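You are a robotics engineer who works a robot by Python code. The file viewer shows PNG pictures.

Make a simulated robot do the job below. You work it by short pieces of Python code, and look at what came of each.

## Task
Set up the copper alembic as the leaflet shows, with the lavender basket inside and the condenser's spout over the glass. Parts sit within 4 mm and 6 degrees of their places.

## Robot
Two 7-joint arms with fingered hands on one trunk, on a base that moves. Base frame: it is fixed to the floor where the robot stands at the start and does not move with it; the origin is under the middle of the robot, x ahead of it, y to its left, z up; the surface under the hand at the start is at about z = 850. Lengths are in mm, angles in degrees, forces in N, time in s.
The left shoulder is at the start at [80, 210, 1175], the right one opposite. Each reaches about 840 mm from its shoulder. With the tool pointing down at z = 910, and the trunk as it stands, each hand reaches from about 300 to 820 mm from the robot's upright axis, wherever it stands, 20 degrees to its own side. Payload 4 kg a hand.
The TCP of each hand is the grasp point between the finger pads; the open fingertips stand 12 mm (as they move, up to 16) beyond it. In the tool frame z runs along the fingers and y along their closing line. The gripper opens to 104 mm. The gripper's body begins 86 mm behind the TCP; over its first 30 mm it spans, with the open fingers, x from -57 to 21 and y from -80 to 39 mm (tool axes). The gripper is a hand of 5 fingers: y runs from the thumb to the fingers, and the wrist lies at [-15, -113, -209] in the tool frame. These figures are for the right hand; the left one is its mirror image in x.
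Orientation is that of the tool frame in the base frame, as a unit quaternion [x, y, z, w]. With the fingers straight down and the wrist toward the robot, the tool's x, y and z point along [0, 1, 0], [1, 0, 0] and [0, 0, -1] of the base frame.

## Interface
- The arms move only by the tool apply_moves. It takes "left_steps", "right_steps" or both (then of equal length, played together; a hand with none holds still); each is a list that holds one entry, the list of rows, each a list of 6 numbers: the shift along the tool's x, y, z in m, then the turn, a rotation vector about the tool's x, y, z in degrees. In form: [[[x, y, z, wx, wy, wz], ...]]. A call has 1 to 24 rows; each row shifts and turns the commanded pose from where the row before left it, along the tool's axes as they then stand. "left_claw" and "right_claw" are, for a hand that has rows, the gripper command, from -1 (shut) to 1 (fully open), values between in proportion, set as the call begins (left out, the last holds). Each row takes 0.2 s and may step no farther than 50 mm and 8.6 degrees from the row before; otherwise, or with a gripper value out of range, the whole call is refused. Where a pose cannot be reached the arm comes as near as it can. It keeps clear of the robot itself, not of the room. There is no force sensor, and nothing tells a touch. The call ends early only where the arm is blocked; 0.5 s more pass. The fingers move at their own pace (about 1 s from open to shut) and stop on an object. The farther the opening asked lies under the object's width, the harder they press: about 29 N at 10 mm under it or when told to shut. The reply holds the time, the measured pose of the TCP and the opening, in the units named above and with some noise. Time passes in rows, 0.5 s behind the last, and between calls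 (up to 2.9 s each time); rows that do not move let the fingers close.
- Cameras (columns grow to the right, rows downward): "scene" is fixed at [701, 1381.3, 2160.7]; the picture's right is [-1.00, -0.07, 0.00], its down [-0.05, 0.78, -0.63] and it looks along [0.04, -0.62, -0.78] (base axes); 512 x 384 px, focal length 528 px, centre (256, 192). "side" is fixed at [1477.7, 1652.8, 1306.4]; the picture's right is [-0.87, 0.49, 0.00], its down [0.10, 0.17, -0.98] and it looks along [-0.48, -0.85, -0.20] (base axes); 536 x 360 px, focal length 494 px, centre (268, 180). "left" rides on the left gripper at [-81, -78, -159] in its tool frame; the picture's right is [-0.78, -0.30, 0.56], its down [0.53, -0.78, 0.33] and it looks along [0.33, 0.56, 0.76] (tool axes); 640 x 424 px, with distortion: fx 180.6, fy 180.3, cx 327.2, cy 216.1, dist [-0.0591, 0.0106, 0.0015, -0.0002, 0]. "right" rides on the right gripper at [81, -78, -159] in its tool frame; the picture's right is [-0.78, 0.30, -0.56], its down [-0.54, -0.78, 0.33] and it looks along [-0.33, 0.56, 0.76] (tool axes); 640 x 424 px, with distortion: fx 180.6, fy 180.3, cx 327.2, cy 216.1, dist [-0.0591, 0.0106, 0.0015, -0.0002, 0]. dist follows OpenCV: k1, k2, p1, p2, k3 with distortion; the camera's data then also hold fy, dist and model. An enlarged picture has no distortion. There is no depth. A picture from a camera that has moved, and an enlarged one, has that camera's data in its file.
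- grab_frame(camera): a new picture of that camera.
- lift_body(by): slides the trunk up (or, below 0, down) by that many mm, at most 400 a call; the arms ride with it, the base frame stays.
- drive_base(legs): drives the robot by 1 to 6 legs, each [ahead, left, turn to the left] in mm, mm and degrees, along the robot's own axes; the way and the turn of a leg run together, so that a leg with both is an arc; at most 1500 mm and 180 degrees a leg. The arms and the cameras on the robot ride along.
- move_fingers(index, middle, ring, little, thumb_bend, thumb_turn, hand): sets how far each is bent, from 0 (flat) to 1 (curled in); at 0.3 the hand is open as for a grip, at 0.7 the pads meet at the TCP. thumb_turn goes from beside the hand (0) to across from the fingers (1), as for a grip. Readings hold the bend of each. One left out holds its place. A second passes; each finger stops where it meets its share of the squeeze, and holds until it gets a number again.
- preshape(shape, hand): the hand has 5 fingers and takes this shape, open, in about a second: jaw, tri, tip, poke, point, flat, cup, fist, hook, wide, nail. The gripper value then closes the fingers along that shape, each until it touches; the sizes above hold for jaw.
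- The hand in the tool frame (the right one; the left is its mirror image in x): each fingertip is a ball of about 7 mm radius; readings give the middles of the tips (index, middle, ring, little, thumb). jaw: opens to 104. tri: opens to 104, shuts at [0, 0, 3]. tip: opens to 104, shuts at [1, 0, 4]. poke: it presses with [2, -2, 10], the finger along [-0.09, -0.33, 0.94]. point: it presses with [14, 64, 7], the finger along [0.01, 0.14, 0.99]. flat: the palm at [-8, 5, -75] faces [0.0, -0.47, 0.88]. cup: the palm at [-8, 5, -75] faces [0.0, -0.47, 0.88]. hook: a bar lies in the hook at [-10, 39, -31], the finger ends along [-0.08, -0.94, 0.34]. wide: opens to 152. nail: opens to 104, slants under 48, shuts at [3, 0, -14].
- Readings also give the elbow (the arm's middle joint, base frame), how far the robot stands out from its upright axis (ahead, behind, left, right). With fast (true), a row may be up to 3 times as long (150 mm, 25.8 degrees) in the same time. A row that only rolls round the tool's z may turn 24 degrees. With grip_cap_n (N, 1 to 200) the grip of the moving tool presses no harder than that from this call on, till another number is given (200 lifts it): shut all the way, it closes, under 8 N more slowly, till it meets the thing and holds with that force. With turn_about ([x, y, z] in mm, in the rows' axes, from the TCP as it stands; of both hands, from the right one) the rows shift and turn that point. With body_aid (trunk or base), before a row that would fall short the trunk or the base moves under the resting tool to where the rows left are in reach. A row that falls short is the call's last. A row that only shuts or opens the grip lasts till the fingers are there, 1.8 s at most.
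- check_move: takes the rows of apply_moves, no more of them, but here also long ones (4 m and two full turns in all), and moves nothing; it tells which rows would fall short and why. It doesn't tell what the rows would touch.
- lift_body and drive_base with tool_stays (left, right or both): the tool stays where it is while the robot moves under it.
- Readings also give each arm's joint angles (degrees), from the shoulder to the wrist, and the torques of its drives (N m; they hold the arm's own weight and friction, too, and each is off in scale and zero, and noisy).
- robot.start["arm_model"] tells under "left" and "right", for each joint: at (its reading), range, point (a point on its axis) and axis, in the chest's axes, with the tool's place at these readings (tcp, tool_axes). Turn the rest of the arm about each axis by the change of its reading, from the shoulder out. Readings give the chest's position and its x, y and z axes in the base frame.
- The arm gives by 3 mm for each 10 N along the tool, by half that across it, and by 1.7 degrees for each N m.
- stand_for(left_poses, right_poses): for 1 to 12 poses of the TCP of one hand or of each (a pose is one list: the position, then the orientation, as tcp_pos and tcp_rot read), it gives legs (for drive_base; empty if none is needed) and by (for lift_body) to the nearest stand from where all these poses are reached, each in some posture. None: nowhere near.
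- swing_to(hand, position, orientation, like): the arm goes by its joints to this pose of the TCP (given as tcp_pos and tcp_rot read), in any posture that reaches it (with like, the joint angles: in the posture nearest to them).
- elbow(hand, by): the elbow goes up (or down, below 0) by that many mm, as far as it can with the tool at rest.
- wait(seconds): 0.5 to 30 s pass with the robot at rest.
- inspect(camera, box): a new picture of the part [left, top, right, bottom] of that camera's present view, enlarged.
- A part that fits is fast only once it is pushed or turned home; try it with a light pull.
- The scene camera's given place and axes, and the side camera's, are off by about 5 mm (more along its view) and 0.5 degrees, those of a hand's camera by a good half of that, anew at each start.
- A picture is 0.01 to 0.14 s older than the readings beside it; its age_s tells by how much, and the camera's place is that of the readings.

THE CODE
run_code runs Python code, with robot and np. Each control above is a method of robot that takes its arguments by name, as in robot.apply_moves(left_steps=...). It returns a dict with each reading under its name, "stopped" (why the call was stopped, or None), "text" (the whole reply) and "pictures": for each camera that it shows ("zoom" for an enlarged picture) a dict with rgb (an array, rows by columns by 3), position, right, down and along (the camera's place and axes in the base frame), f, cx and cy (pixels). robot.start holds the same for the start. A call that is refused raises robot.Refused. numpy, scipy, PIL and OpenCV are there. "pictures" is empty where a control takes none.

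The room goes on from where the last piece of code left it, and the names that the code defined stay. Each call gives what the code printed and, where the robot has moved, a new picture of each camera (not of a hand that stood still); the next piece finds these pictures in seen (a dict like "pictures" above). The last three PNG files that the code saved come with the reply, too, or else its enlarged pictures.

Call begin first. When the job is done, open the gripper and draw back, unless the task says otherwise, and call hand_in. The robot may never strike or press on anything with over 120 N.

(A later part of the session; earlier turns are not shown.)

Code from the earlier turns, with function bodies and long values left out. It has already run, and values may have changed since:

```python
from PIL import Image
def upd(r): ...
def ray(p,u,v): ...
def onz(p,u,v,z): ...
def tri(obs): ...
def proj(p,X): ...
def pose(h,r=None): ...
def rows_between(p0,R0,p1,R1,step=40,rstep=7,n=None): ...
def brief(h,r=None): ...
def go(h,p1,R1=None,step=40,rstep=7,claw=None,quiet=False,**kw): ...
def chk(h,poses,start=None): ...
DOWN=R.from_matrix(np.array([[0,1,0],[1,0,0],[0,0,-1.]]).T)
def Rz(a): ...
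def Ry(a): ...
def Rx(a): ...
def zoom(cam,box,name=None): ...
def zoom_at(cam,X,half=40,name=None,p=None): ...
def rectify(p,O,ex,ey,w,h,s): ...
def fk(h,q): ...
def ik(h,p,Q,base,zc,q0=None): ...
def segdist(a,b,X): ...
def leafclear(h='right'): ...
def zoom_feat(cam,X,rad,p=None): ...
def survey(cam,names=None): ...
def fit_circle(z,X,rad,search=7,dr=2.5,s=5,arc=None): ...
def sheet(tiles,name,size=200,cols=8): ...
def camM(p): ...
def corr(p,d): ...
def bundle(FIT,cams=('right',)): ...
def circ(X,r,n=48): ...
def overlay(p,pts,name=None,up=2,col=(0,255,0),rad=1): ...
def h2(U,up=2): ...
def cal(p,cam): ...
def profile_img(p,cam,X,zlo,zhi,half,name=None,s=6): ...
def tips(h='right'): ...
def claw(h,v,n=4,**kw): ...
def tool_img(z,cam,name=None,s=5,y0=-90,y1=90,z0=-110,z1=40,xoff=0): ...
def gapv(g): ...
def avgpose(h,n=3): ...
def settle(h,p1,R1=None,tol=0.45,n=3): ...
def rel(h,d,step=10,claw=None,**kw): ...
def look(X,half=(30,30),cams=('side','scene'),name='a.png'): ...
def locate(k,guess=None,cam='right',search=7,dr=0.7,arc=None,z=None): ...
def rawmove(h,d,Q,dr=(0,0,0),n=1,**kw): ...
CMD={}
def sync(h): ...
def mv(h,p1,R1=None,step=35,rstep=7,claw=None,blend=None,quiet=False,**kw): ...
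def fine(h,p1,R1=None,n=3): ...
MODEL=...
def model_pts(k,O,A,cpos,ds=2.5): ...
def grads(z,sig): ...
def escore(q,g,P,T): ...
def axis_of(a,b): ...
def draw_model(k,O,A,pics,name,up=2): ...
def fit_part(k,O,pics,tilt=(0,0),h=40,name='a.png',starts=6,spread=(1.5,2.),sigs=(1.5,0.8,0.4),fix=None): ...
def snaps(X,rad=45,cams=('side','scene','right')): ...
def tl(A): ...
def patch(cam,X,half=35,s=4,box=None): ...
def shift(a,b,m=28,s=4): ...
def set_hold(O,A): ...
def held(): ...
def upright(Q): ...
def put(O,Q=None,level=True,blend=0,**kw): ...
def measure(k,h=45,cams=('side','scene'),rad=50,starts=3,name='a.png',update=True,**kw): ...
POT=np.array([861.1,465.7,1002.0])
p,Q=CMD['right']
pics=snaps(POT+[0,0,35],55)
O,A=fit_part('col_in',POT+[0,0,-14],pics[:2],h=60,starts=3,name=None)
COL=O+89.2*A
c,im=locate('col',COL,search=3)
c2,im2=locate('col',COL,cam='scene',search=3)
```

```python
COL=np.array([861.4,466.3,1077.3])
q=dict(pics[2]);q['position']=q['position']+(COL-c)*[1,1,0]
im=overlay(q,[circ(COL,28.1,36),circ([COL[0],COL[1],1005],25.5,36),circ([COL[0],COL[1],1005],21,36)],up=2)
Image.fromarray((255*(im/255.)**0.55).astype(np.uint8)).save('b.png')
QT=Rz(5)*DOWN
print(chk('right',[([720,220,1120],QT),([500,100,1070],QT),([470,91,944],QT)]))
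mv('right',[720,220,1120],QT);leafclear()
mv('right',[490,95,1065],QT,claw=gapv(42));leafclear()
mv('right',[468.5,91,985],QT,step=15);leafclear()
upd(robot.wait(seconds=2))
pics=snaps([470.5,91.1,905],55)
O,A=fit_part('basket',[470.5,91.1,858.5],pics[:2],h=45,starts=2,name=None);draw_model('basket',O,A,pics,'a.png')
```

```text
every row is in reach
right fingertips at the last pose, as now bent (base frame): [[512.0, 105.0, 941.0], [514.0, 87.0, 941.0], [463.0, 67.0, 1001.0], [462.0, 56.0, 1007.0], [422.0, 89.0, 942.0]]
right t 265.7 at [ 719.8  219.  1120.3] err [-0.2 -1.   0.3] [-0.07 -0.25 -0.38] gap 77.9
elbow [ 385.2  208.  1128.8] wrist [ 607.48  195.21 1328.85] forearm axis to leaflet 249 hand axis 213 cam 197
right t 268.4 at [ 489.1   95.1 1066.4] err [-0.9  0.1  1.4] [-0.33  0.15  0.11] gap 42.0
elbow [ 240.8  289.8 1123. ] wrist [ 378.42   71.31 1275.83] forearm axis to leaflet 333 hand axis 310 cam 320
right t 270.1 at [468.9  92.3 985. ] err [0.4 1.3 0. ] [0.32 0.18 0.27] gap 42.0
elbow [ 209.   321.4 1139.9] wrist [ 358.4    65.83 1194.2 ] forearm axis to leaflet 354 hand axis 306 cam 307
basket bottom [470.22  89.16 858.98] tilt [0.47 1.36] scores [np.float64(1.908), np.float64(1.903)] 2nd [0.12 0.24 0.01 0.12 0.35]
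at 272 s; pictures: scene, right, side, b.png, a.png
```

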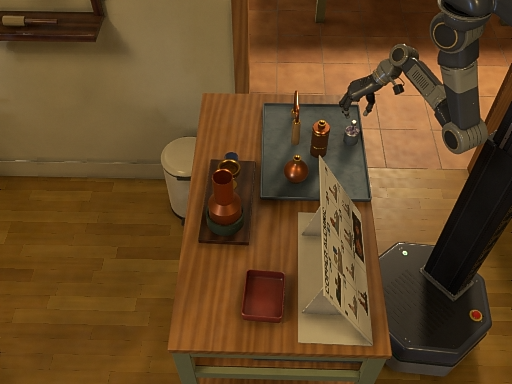

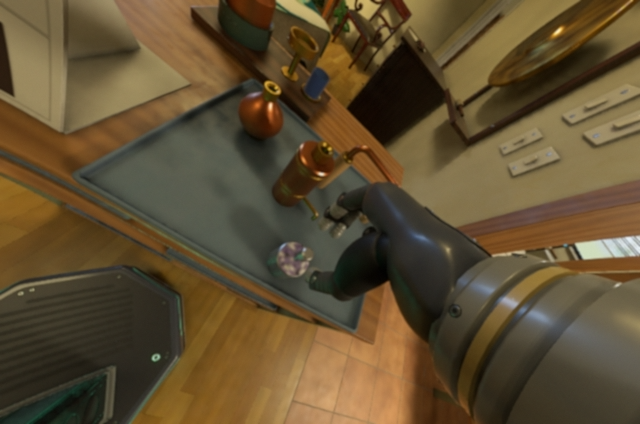

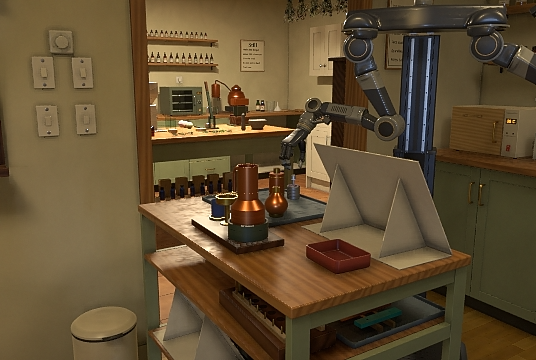

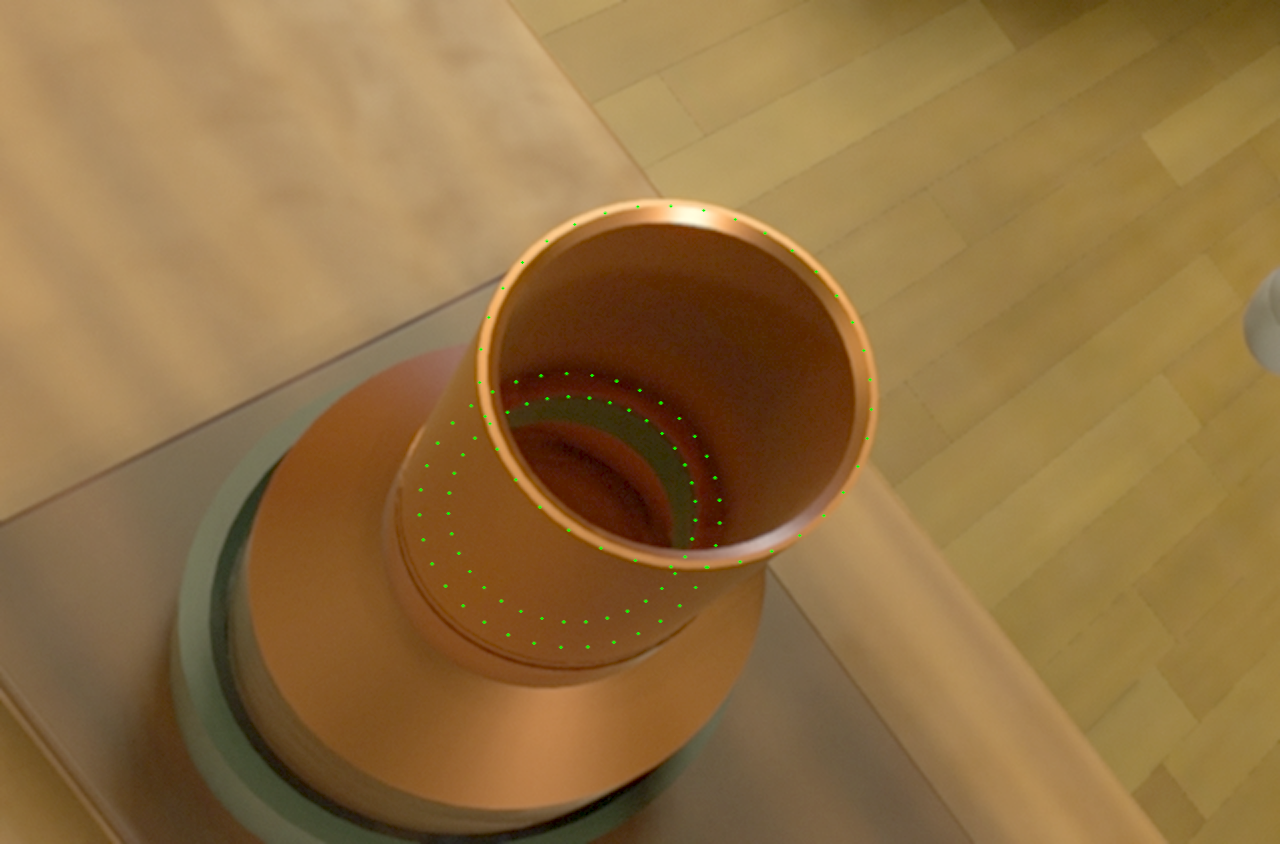

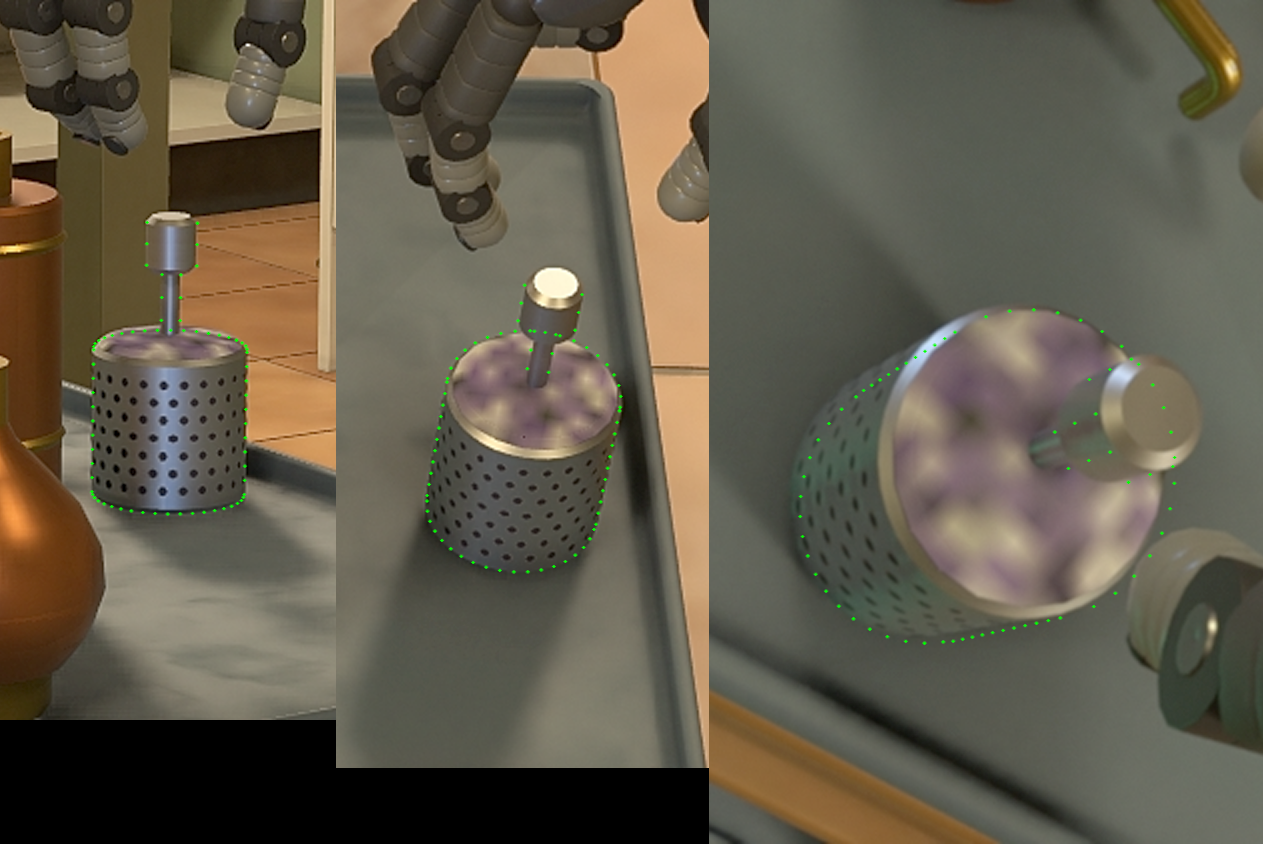

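```python
def tune(O,pics,circs,A=np.array([0,0,1.])):
    Gs=[grads(q,0.9) for q in pics];out=[]
    for zz,r,kind in circs:
        sc_=[(sum(escore(q,g,*model_pts(dict(sil=[],circ=[(a,b,kind)]),np.array(O,float),A,q['position'],ds=1)) for q,g in zip(pics,Gs)),a,b) for a in np.arange(zz-2.5,zz+2.6,.25) for b in np.arange(r-1.25,r+1.3,.25)]
        s_,a,b=max(sc_);out.append((float(a),float(b),kind));print(zz,r,kind,'->',a,b,round(s_,2))
    return out
cs=tune([470.5,91.0,858.5],pics[:2],[(0.5,24.3,'front'),(48.5,24.5,'front'),(50.5,22.5,'front'),(92.5,6,'full'),(75,8,'front')])
MODEL['basket']=dict(sil=[(2,24.5),(47,24.5),None,(60,3),(71,3),None,(77,8),(89,8)],circ=cs)
O,A=fit_part('basket',[470.5,91.1,858.5],pics[:2],h=45,starts=3)
```

```text
0.5 24.3 front -> 2.5 24.55 1.58
48.5 24.5 front -> 48.25 24.5 2.09
50.5 22.5 front -> 48.0 23.75 1.78
92.5 6 full -> 92.5 6.0 3.32
75 8 front -> 76.25 7.5 1.89
basket bottom [470.85  90.52 858.4 ] tilt [-0.09  0.17] scores [np.float64(2.14), np.float64(2.14), np.float64(2.138)] 2nd [-0.01 -0.02 -0.   -0.01 -0.03]
at 272 s; pictures: a.png
```

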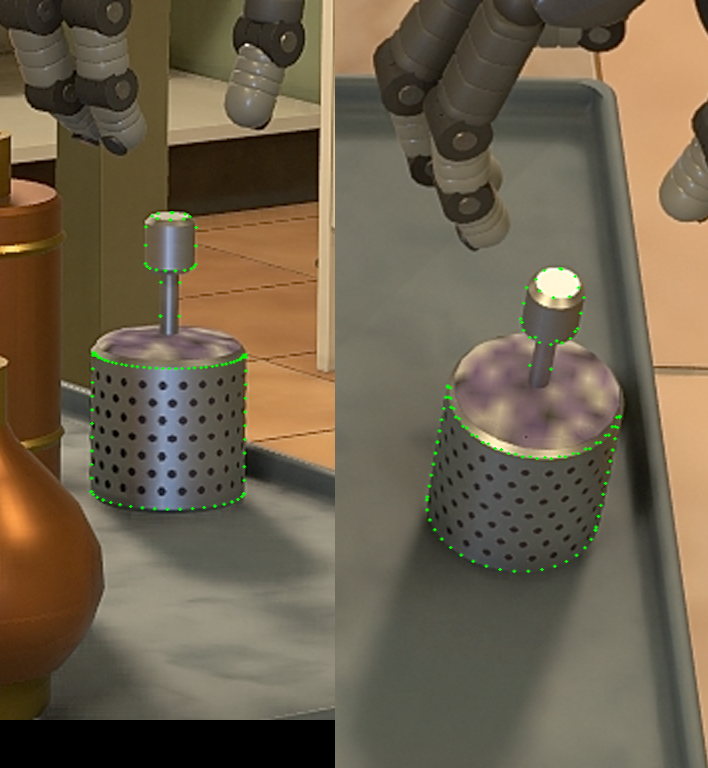

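```python
MODEL['basket']['circ']=[cs[0],cs[1],cs[3],cs[4]]
G=np.array([470.7,90.8,944.3])-QT.apply([0,2,0])
mv('right',G+[0,0,20],QT,step=10,blend=0.3,claw=gapv(34))
mv('right',G,QT,step=6,blend=0.2)
claw('right',gapv(22),n=3,grip_cap_n=7);tips()
z=zoom('right',[285,205,365,285],'c.png')
claw('right',-1,n=7,grip_cap_n=7);tips();brief('right')
set_hold([470.7,90.8,858.5],[0,0,1])
mv('right',G+[0,0,15],QT,step=4,blend=0);tips()
z=zoom('right',[270,205,365,295],'b.png')
O,A,pics=measure('basket',h=84,rad=55,starts=3,spread=(1,3))
```

```text
right t 273.1 at [470.5  90.1 963.4] err [ 1.79 -0.53 -0.9 ] [-0.33  0.15  0.19] gap 32.8
right t 274.2 at [469.6  90.9 943.7] err [ 0.89  0.27 -0.6 ] [-0.33  0.15  0.19] gap 33.6
gap 21.9 bend [0.61, 0.61, 0.95, 0.96, 0.61, 1.0] tips [[8.0, 18.1, 4.3], [-9.2, 17.4, 3.9], [-25.1, -7.1, -54.8], [-36.6, -8.4, -60.8], [-0.5, -18.7, 3.7]]
gap 8.5 bend [0.68, 0.68, 1.0, 1.0, 0.65, 1.0] tips [[9.0, 8.9, 4.7], [-9.3, 11.4, 3.9], [-25.2, -6.3, -62.4], [-35.9, -7.0, -69.4], [-0.5, -14.4, 3.0]]
right t 277.4 pos [469.5  90.8 943.8] rot [0.674, 0.738, -0.004, 0.002] gap 8.5 stopped None J [86.7, -21.3, 17.1, 108.9, 40.6, -74.1, -70.9]
in tool [ 0.05  1.87 85.68] [-0.001, -0.001, -1.0]
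right t 278.6 at [469.4  90.7 959.6] err [0.69 0.07 0.3 ] [-0.08 -0.08 -0.22] gap 7.8
gap 7.8 bend [0.67, 0.68, 1.0, 1.0, 0.66, 1.0] tips [[9.0, 8.9, 4.7], [-9.1, 10.4, 4.1], [-24.6, -4.6, -64.7], [-37.8, -5.0, -69.3], [0.6, -13.7, 2.8]]
predicted [470.57  90.84 873.62] [-0.03 -0.07]
basket bottom [467.71  87.97 873.51] tilt [0.72 0.69] scores [np.float64(2.016), np.float64(2.016), np.float64(2.015)] 2nd [-0.1  -0.09 -0.06 -0.13 -0.11]
in tool [-2.56 -1.22 85.79] [0.011, 0.014, -1.0]
at 279 s; pictures: scene, right, side, c.png, b.png, a.png
```

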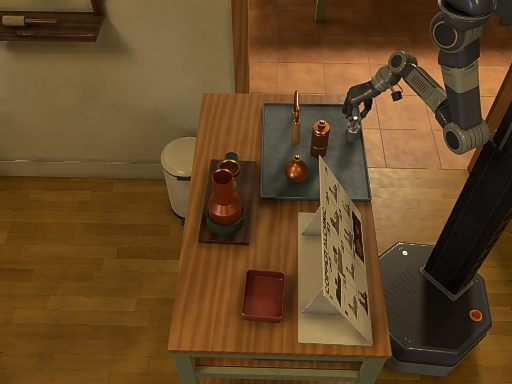

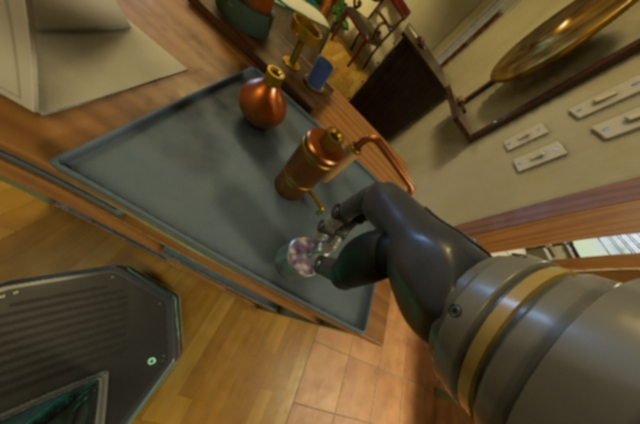

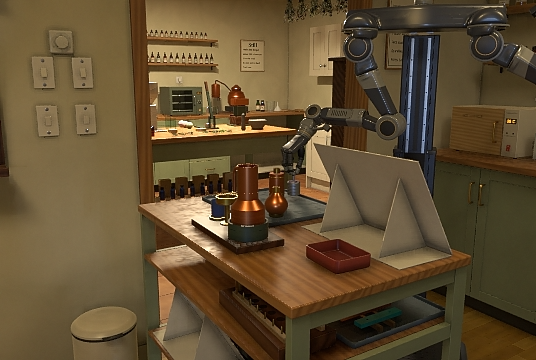

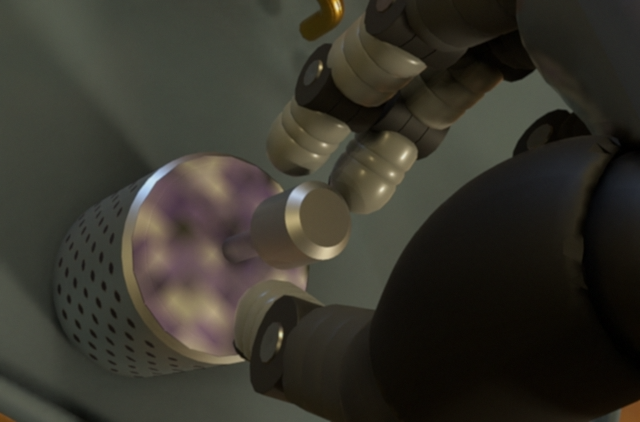

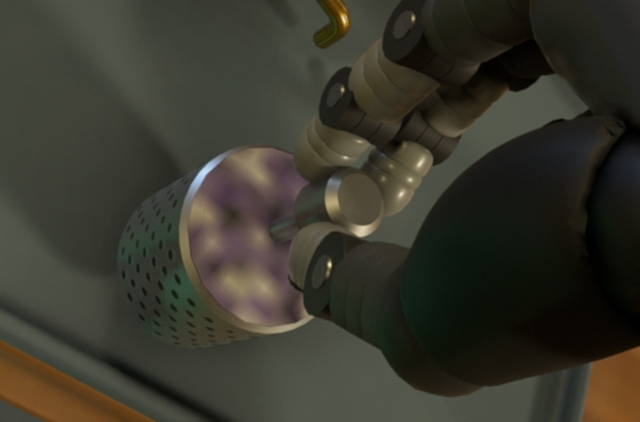

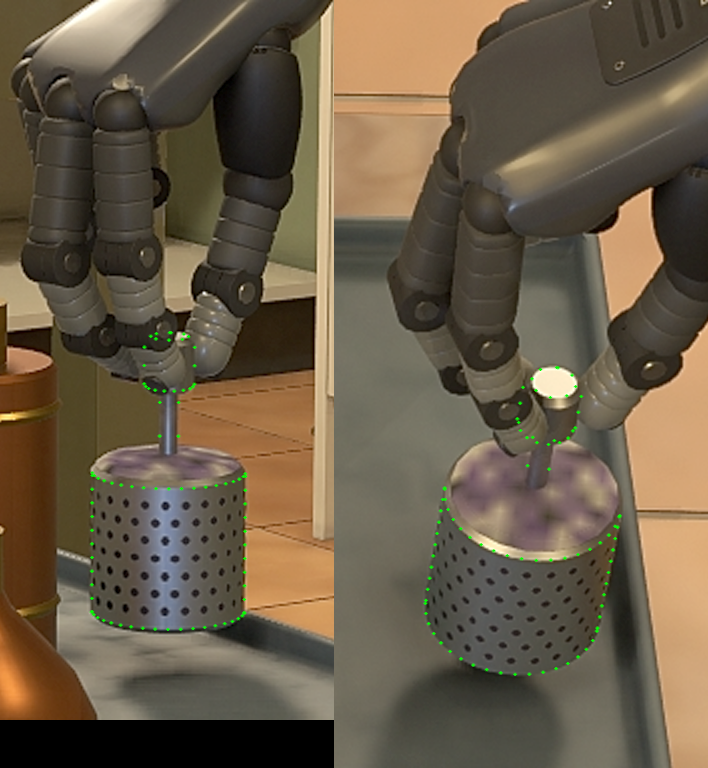

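```python
put([472,92,980],step=20,blend=0.3)
put([520,110,1040],step=20,blend=0.3);tips()
put([740,240,1070],Rz(12)*CMD['right'][1],step=25,blend=0.3);leafclear();tips()
put([830,380,1115],Rz(8)*CMD['right'][1],step=25,blend=0.3);leafclear()
put(COL+[0,0,35],step=15,blend=0.3)
put(COL+[0,0,12],step=8,blend=0.2);leafclear();tips()
O,A,pics=measure('basket',h=50,rad=62,starts=4,spread=(1.5,2))
```

```text
right t 280.9 at [ 472.1   92.3 1065.2] err [ 0.18 -1.33 -0.62] [-0.01  0.1  -0.22] gap 7.9
right t 282.3 at [ 519.8  111.9 1126. ] err [-0.12  0.27  0.18] [ 0.07  0.19 -0.15] gap 7.9
gap 7.9 bend [0.67, 0.68, 1.0, 1.0, 0.66, 1.0] tips [[9.0, 8.9, 4.7], [-8.1, 10.7, 3.3], [-25.5, -4.1, -65.4], [-37.8, -5.0, -69.3], [0.9, -12.8, 3.0]]
right t 284.9 at [ 739.1  240.2 1155.7] err [-0.48 -1.37 -0.12] [ 0.19 -0.19 -0.06] gap 7.7
elbow [ 425.4  203.  1145.5] wrist [ 632.56  189.45 1362.46] forearm axis to leaflet 248 hand axis 214 cam 229
gap 7.7 bend [0.67, 0.67, 1.0, 1.0, 0.66, 1.0] tips [[9.0, 8.9, 4.7], [-8.3, 11.5, 3.7], [-25.5, -4.1, -65.4], [-37.8, -5.0, -69.3], [0.1, -12.5, 2.7]]
right t 286.9 at [ 827.9  381.5 1202.8] err [-1.47 -0.    1.98] [-0.02 -0.11 -0.12] gap 7.8
elbow [ 517.1  241.  1210.9] wrist [ 729.54  317.41 1409.91] forearm axis to leaflet 199 hand axis 244 cam 275
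right t 289.3 at [ 860.3  468.1 1199.1] err [-0.47  0.3   0.98] [ 0.17 -0.23 -0.18] gap 8.1
right t 290.3 at [ 860.1  468.8 1173.8] err [-0.67  1.   -1.32] [ 0.17 -0.24 -0.03] gap 8.1
elbow [ 526.5  283.6 1233.9] wrist [ 761.29  404.02 1380.48] forearm axis to leaflet 175 hand axis 261 cam 267
gap 8.1 bend [0.67, 0.68, 1.0, 1.0, 0.66, 1.0] tips [[9.0, 8.9, 4.7], [-9.6, 10.1, 3.9], [-25.5, -4.1, -65.4], [-37.8, -5.0, -69.3], [-0.6, -12.8, 2.8]]
predicted [ 861.34  466.55 1089.03] [-0.05 -0.03]
basket bottom [ 859.2   468.49 1089.11] tilt [0.78 0.32] scores [np.float64(1.788), np.float64(1.787), np.float64(1.786), np.float64(1.785)] 2nd [ 0.01 -0.02  0.01 -0.    0.01]
in tool [ 0.09 -2.35 85.73] [0.01, 0.029, -1.0]
at 291 s; pictures: scene, right, side, a.png
```

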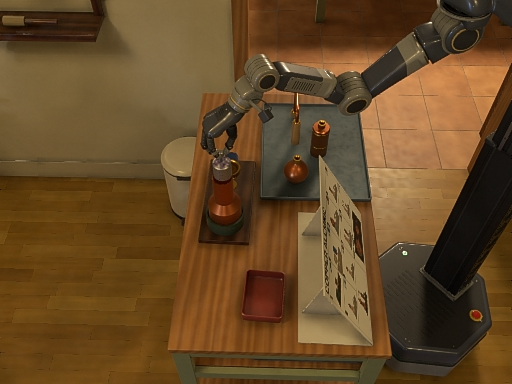

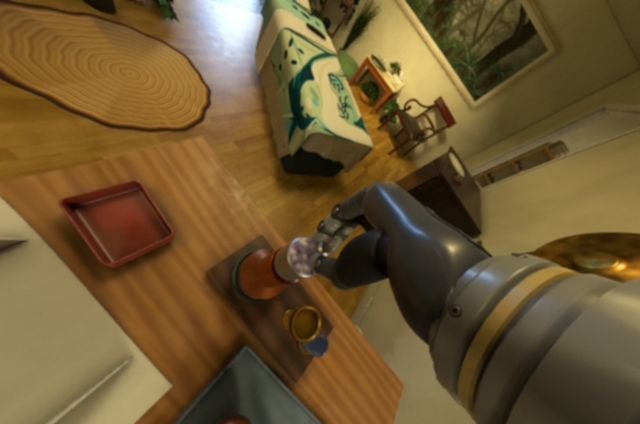

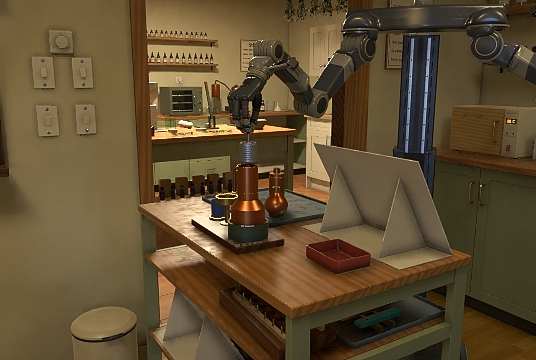

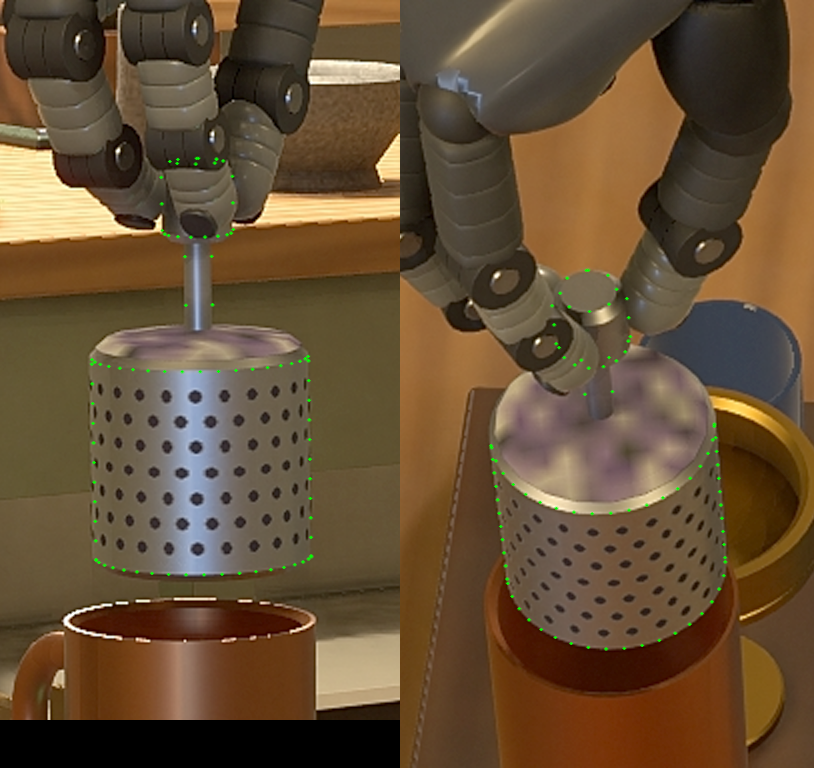

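```python
put(COL+[0,0,5],step=4)
O,A,pics=measure('basket',h=50,rad=62,starts=3,name='b.png')
if np.linalg.norm(O[:2]-COL[:2])<1.5 and np.linalg.norm(tl(A))<1.5:
    put(COL+[0,0,2],step=3)
    put(COL+[0,0,-10],step=2)
    put(COL+[0,0,-30],step=3);tips()
    upd(robot.wait(seconds=0.5));O,A=held();pics=snaps(O+[0,0,50],55)
    draw_model('basket',O,A,pics,'a.png')
```

```text
right t 291.5 at [ 862.3  464.7 1168.5] err [ 0.64 -0.63  0.45] [-0.33  0.15 -0.13] gap 8.1
predicted [ 861.4  466.3 1082.3] [0. 0.]
basket bottom [ 859.76  466.17 1082.71] tilt [1.38 0.04] scores [np.float64(1.791), np.float64(1.79), np.float64(1.789)] 2nd [-0.03  0.05 -0.02  0.05 -0.16]
in tool [ 0.66 -3.88 85.28] [0.001, 0.051, -0.999]
at 292 s; pictures: scene, right, side, b.png
```

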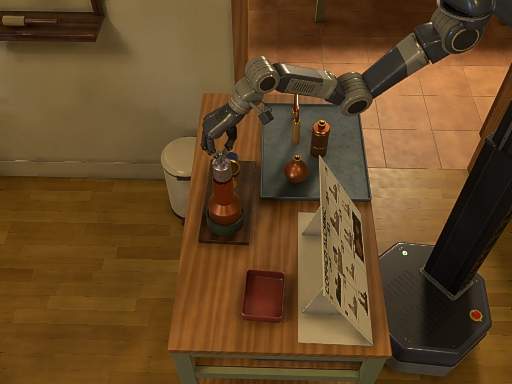

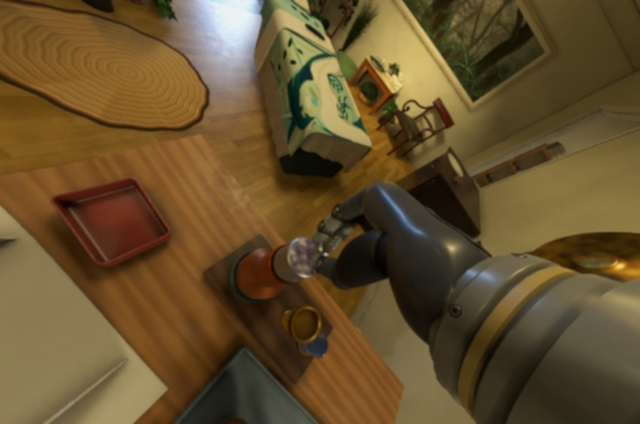

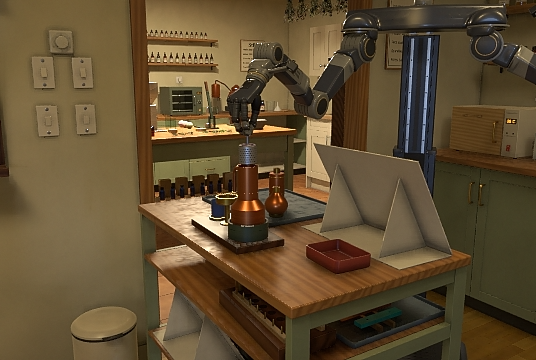

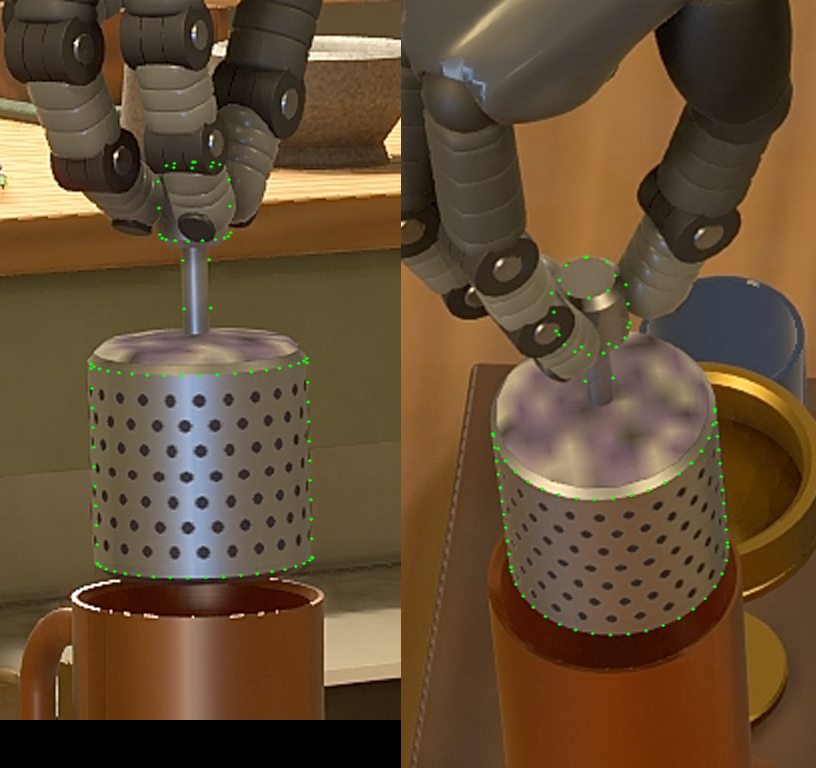

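```python
put(COL+[-0.2,0,4],level=False,step=3)
O,A,pics=measure('basket',h=50,rad=62,starts=2,name='b.png')
if np.linalg.norm(O[:2]-COL[:2])<1.5 and np.linalg.norm(tl(A))<2.5:
    put(COL+[-0.2,0,-9],level=False,step=2)
    O,A=held();K=O+84*A
    p,Q=CMD['right'];mv('right',p+np.r_[COL[:2]-K[:2],-20],step=3,blend=0);tips()
    upd(robot.wait(seconds=0.5));O,A=held();K=O+84*A;set_hold(K-[0,0,84],[0,0,1]);O,A=held();pics=snaps(O+[0,0,50],55)
    draw_model('basket',O,A,pics,'a.png');print(O)
```

```text
right t 292.7 at [ 865.2  466.1 1167.5] err [2.1  0.63 0.85] [-0.33  0.15 -0.13] gap 7.9
predicted [ 861.2  466.3 1081.3] [1.38 0.04]
basket bottom [ 861.18  466.29 1081.1 ] tilt [ 1.5  -0.05] scores [np.float64(1.818), np.float64(1.818)] 2nd [0.03 0.04 0.02 0.04 0.07]
in tool [ 0.66 -3.91 85.48] [-0.001, 0.053, -0.999]
right t 295.0 at [ 863.   465.5 1154.4] err [-0.12  0.03  0.55] [-0.33  0.15 -0.13] gap 7.6
right t 296.8 at [ 862.   465.3 1134. ] err [ 0.88 -0.24  0.15] [-0.33  0.15 -0.13] gap 7.4
gap 7.4 bend [0.67, 0.67, 1.0, 1.0, 0.66, 1.0] tips [[9.2, 9.0, 4.9], [-8.7, 10.9, 4.2], [-25.5, -4.1, -65.4], [-37.8, -5.0, -69.3], [-0.1, -13.3, 3.3]]
in tool [-0.32 -1.93 85.56] [0.01, 0.029, -1.0]
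[ 861.4   466.3  1048.27]
at 297 s; pictures: scene, right, side, b.png, a.png
```

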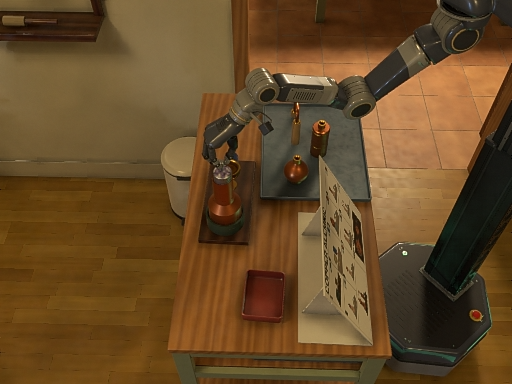

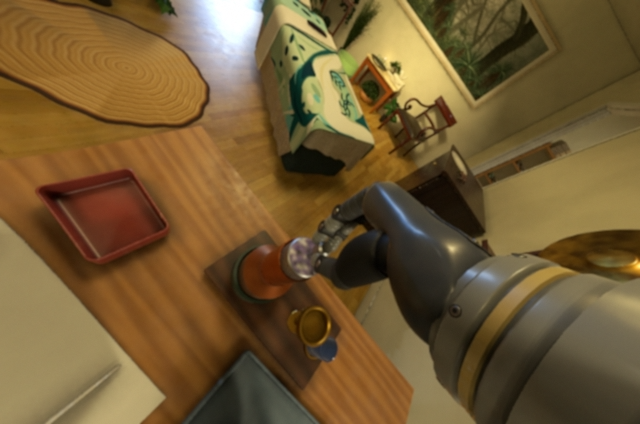

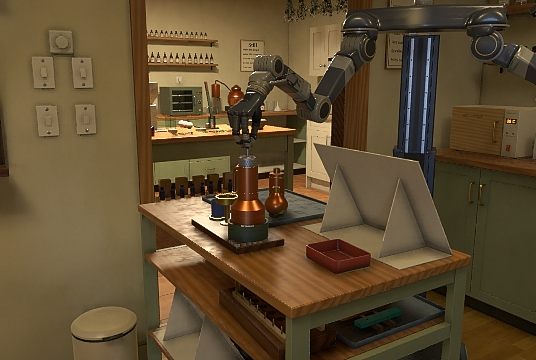

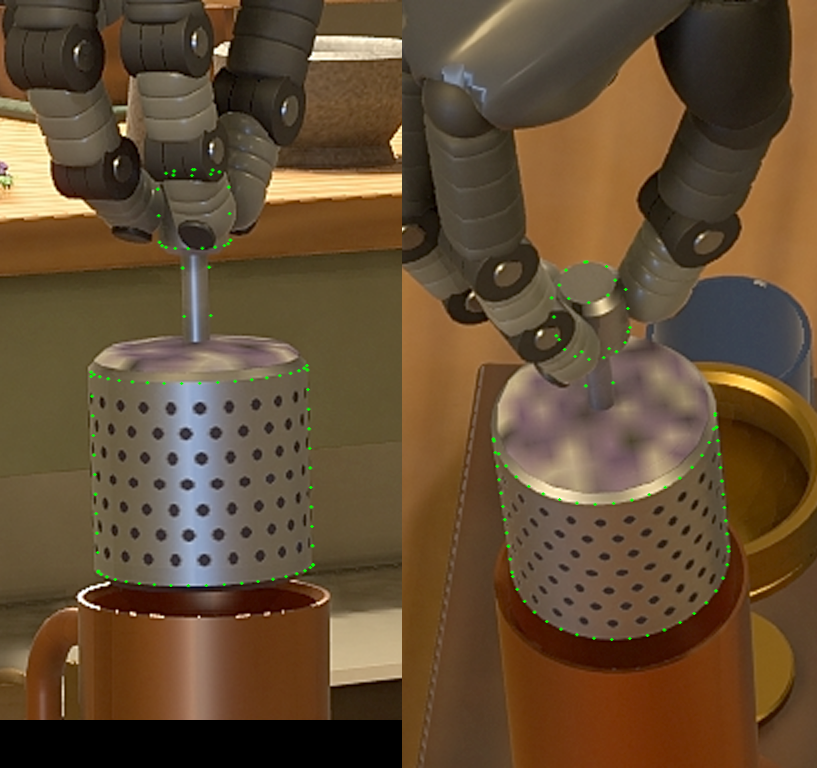

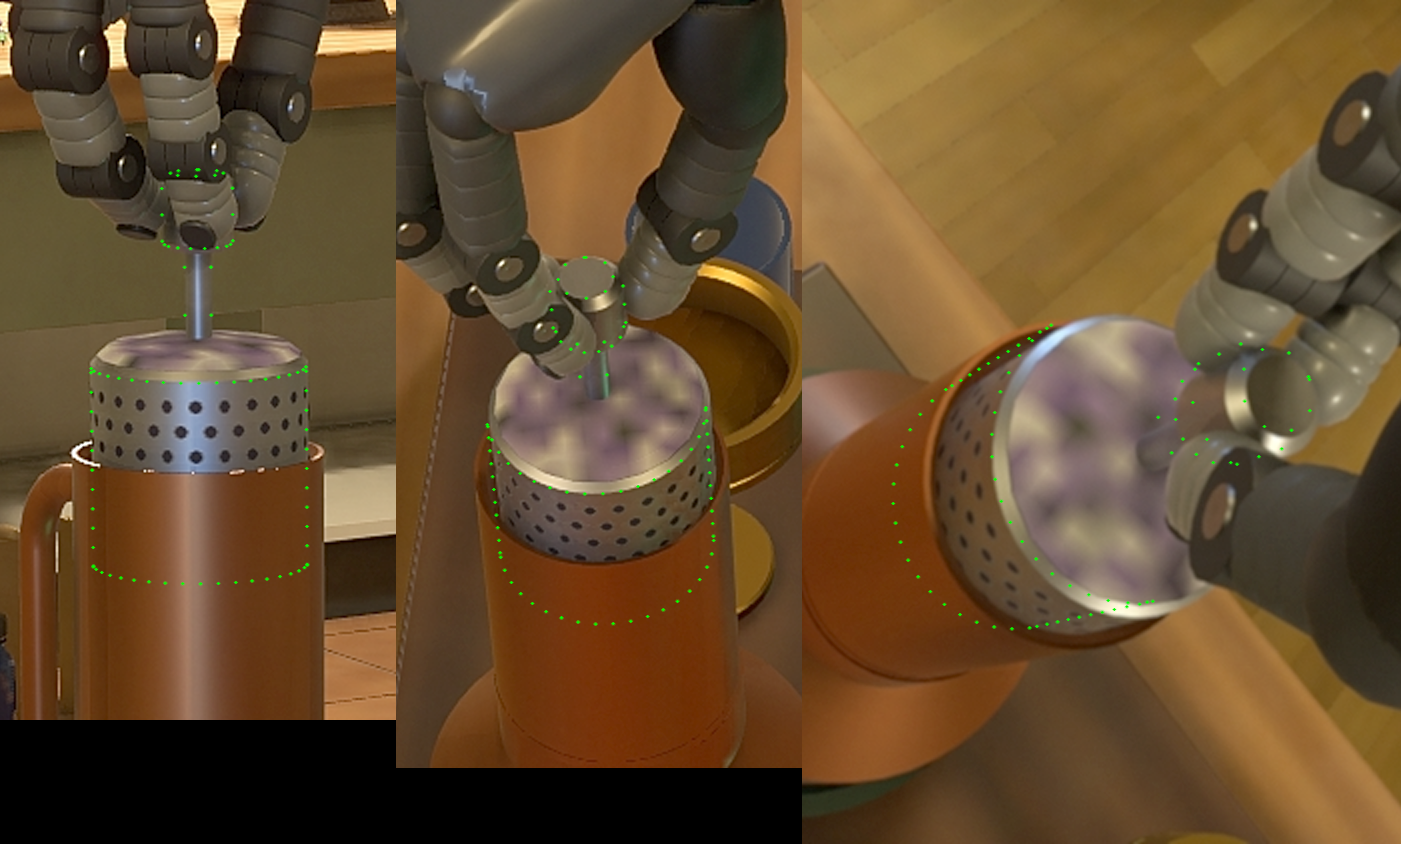

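```python
put([COL[0],COL[1],1012],level=False,step=4)
put([COL[0],COL[1],1005],level=False,step=1.5);tips()
upd(robot.wait(seconds=0.5));O,A=held();pics=snaps(O+[0,0,85],30)
for q,nm in zip(pics,'abc'): overlay(q,[circ(O+[0,0,92.5],6,16),circ(O+[0,0,76],8,16),circ(COL,28.3,36)],nm+'.png')
```

```text
right t 299.7 at [ 859.4  465.  1098.8] err [-1.72 -0.54  1.22] [-0.33  0.15 -0.13] gap 7.3
right t 301.1 at [ 860.9  466.1 1091.3] err [-0.22  0.56  0.72] [-0.33  0.15 -0.13] gap 7.3
gap 7.3 bend [0.67, 0.67, 1.0, 1.0, 0.66, 1.0] tips [[8.0, 8.9, 5.6], [-8.7, 10.9, 4.2], [-25.5, -4.1, -65.4], [-37.8, -5.0, -69.3], [-0.1, -13.3, 3.3]]
at 302 s; pictures: scene, right, side, a.png, b.png, c.png
```

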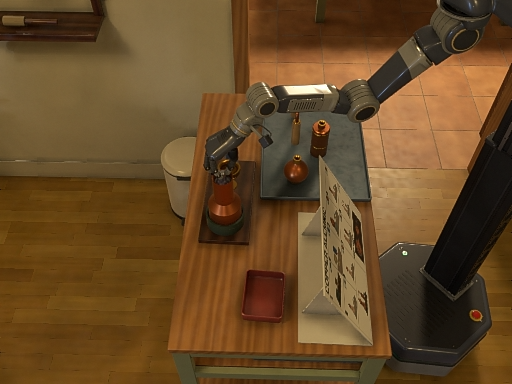

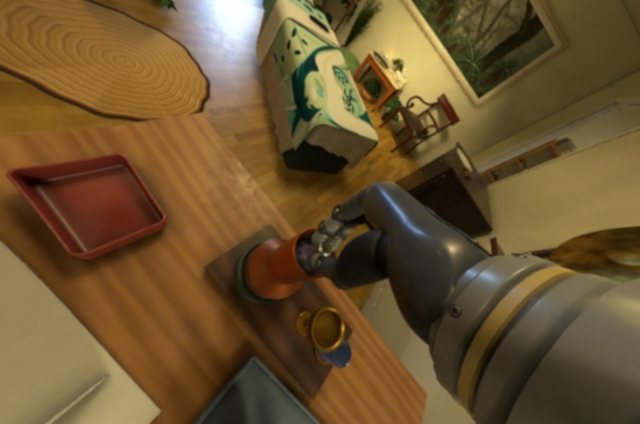

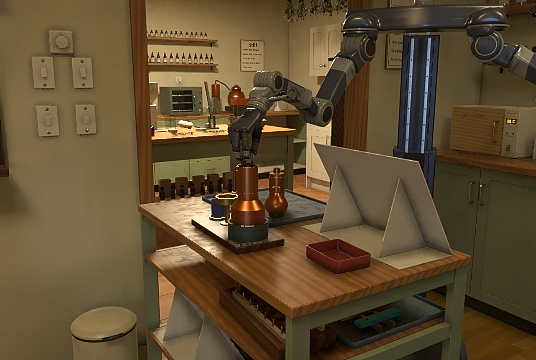

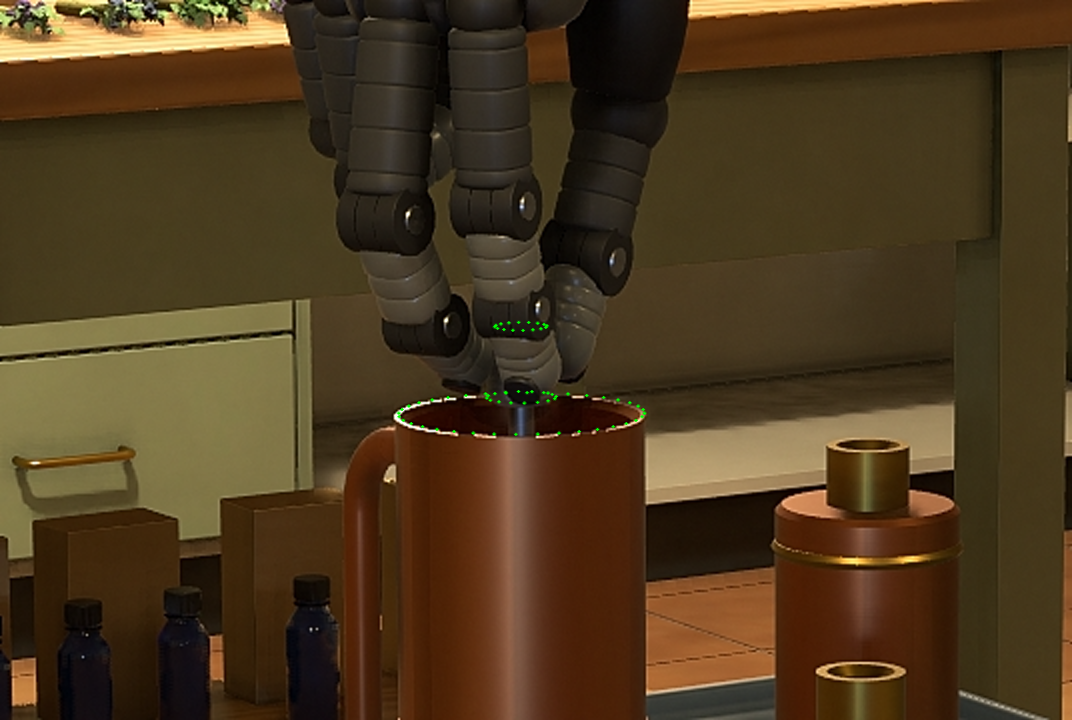

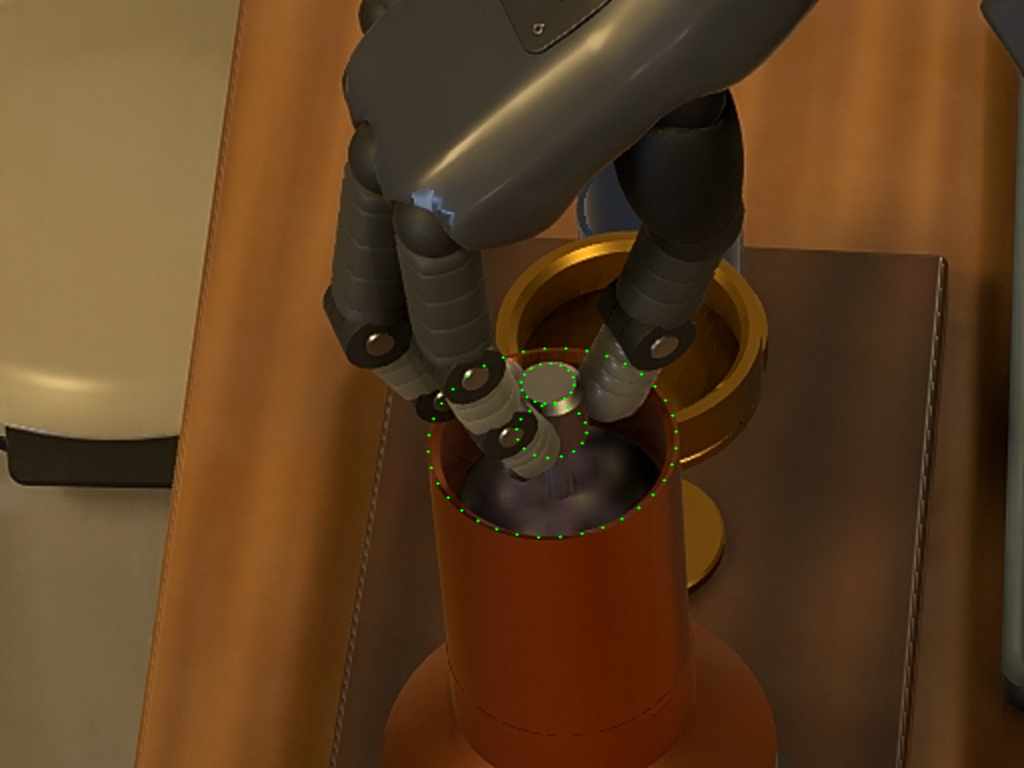

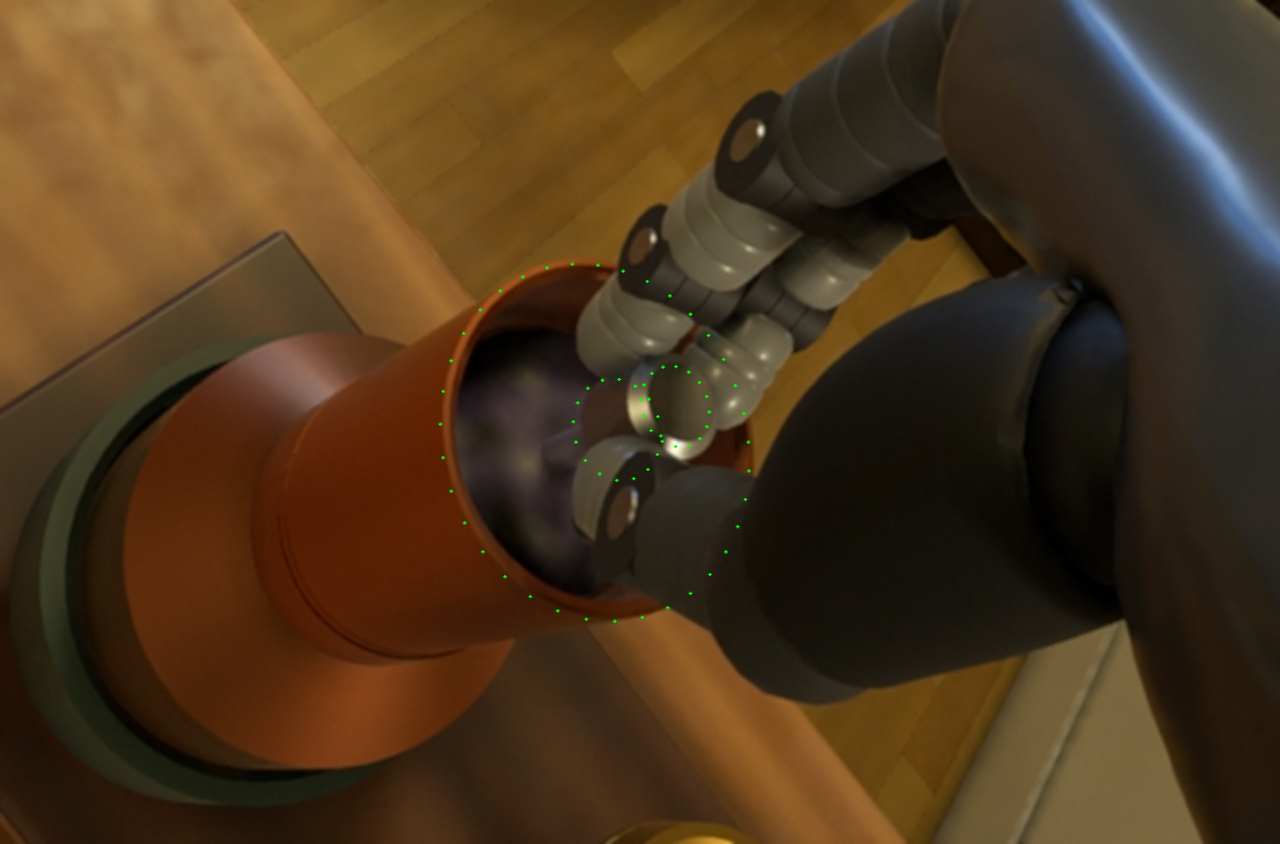

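```python
put([COL[0],COL[1],1004.3],level=False,step=1.5)
claw('right',gapv(20),n=4);claw('right',gapv(30),n=3);tips()
p,Q=CMD['right']
mv('right',p+[0,0,35],step=7,blend=0.2)
mv('right',p+[0,-70,75],Rz(25)*DOWN,step=25,blend=0.3)
upd(robot.wait(seconds=0.6))
pics=snaps(COL+[0,0,5],30)
O=np.array([COL[0],COL[1],1005])
for q,nm in zip(pics,'abc'): overlay(q,[circ(O+[0,0,92.5],6,16),circ(O+[0,0,76],8,16),circ(COL,28.3,36)],nm+'.png')
```

```text
right t 301.9 at [ 860.7  466.  1091.1] err [-0.42  0.46  1.22] [-0.33  0.15 -0.13] gap 7.3
gap 29.2 bend [0.58, 0.59, 0.95, 0.96, 0.59, 1.0] tips [[9.2, 21.8, 4.5], [-7.7, 22.0, 4.5], [-25.6, -8.1, -55.1], [-36.2, -7.8, -61.9], [-0.2, -22.6, 3.1]]
right t 306.4 at [ 860.2  465.1 1127.3] err [-0.92 -0.44  2.42] [-0.33  0.15 -0.29] gap 29.2
right t 307.7 at [ 861.6  395.9 1167. ] err [0.48 0.36 2.12] [-0.06 -0.1   0.07] gap 29.2
at 308 s; pictures: scene, right, side, a.png, b.png, c.png
```

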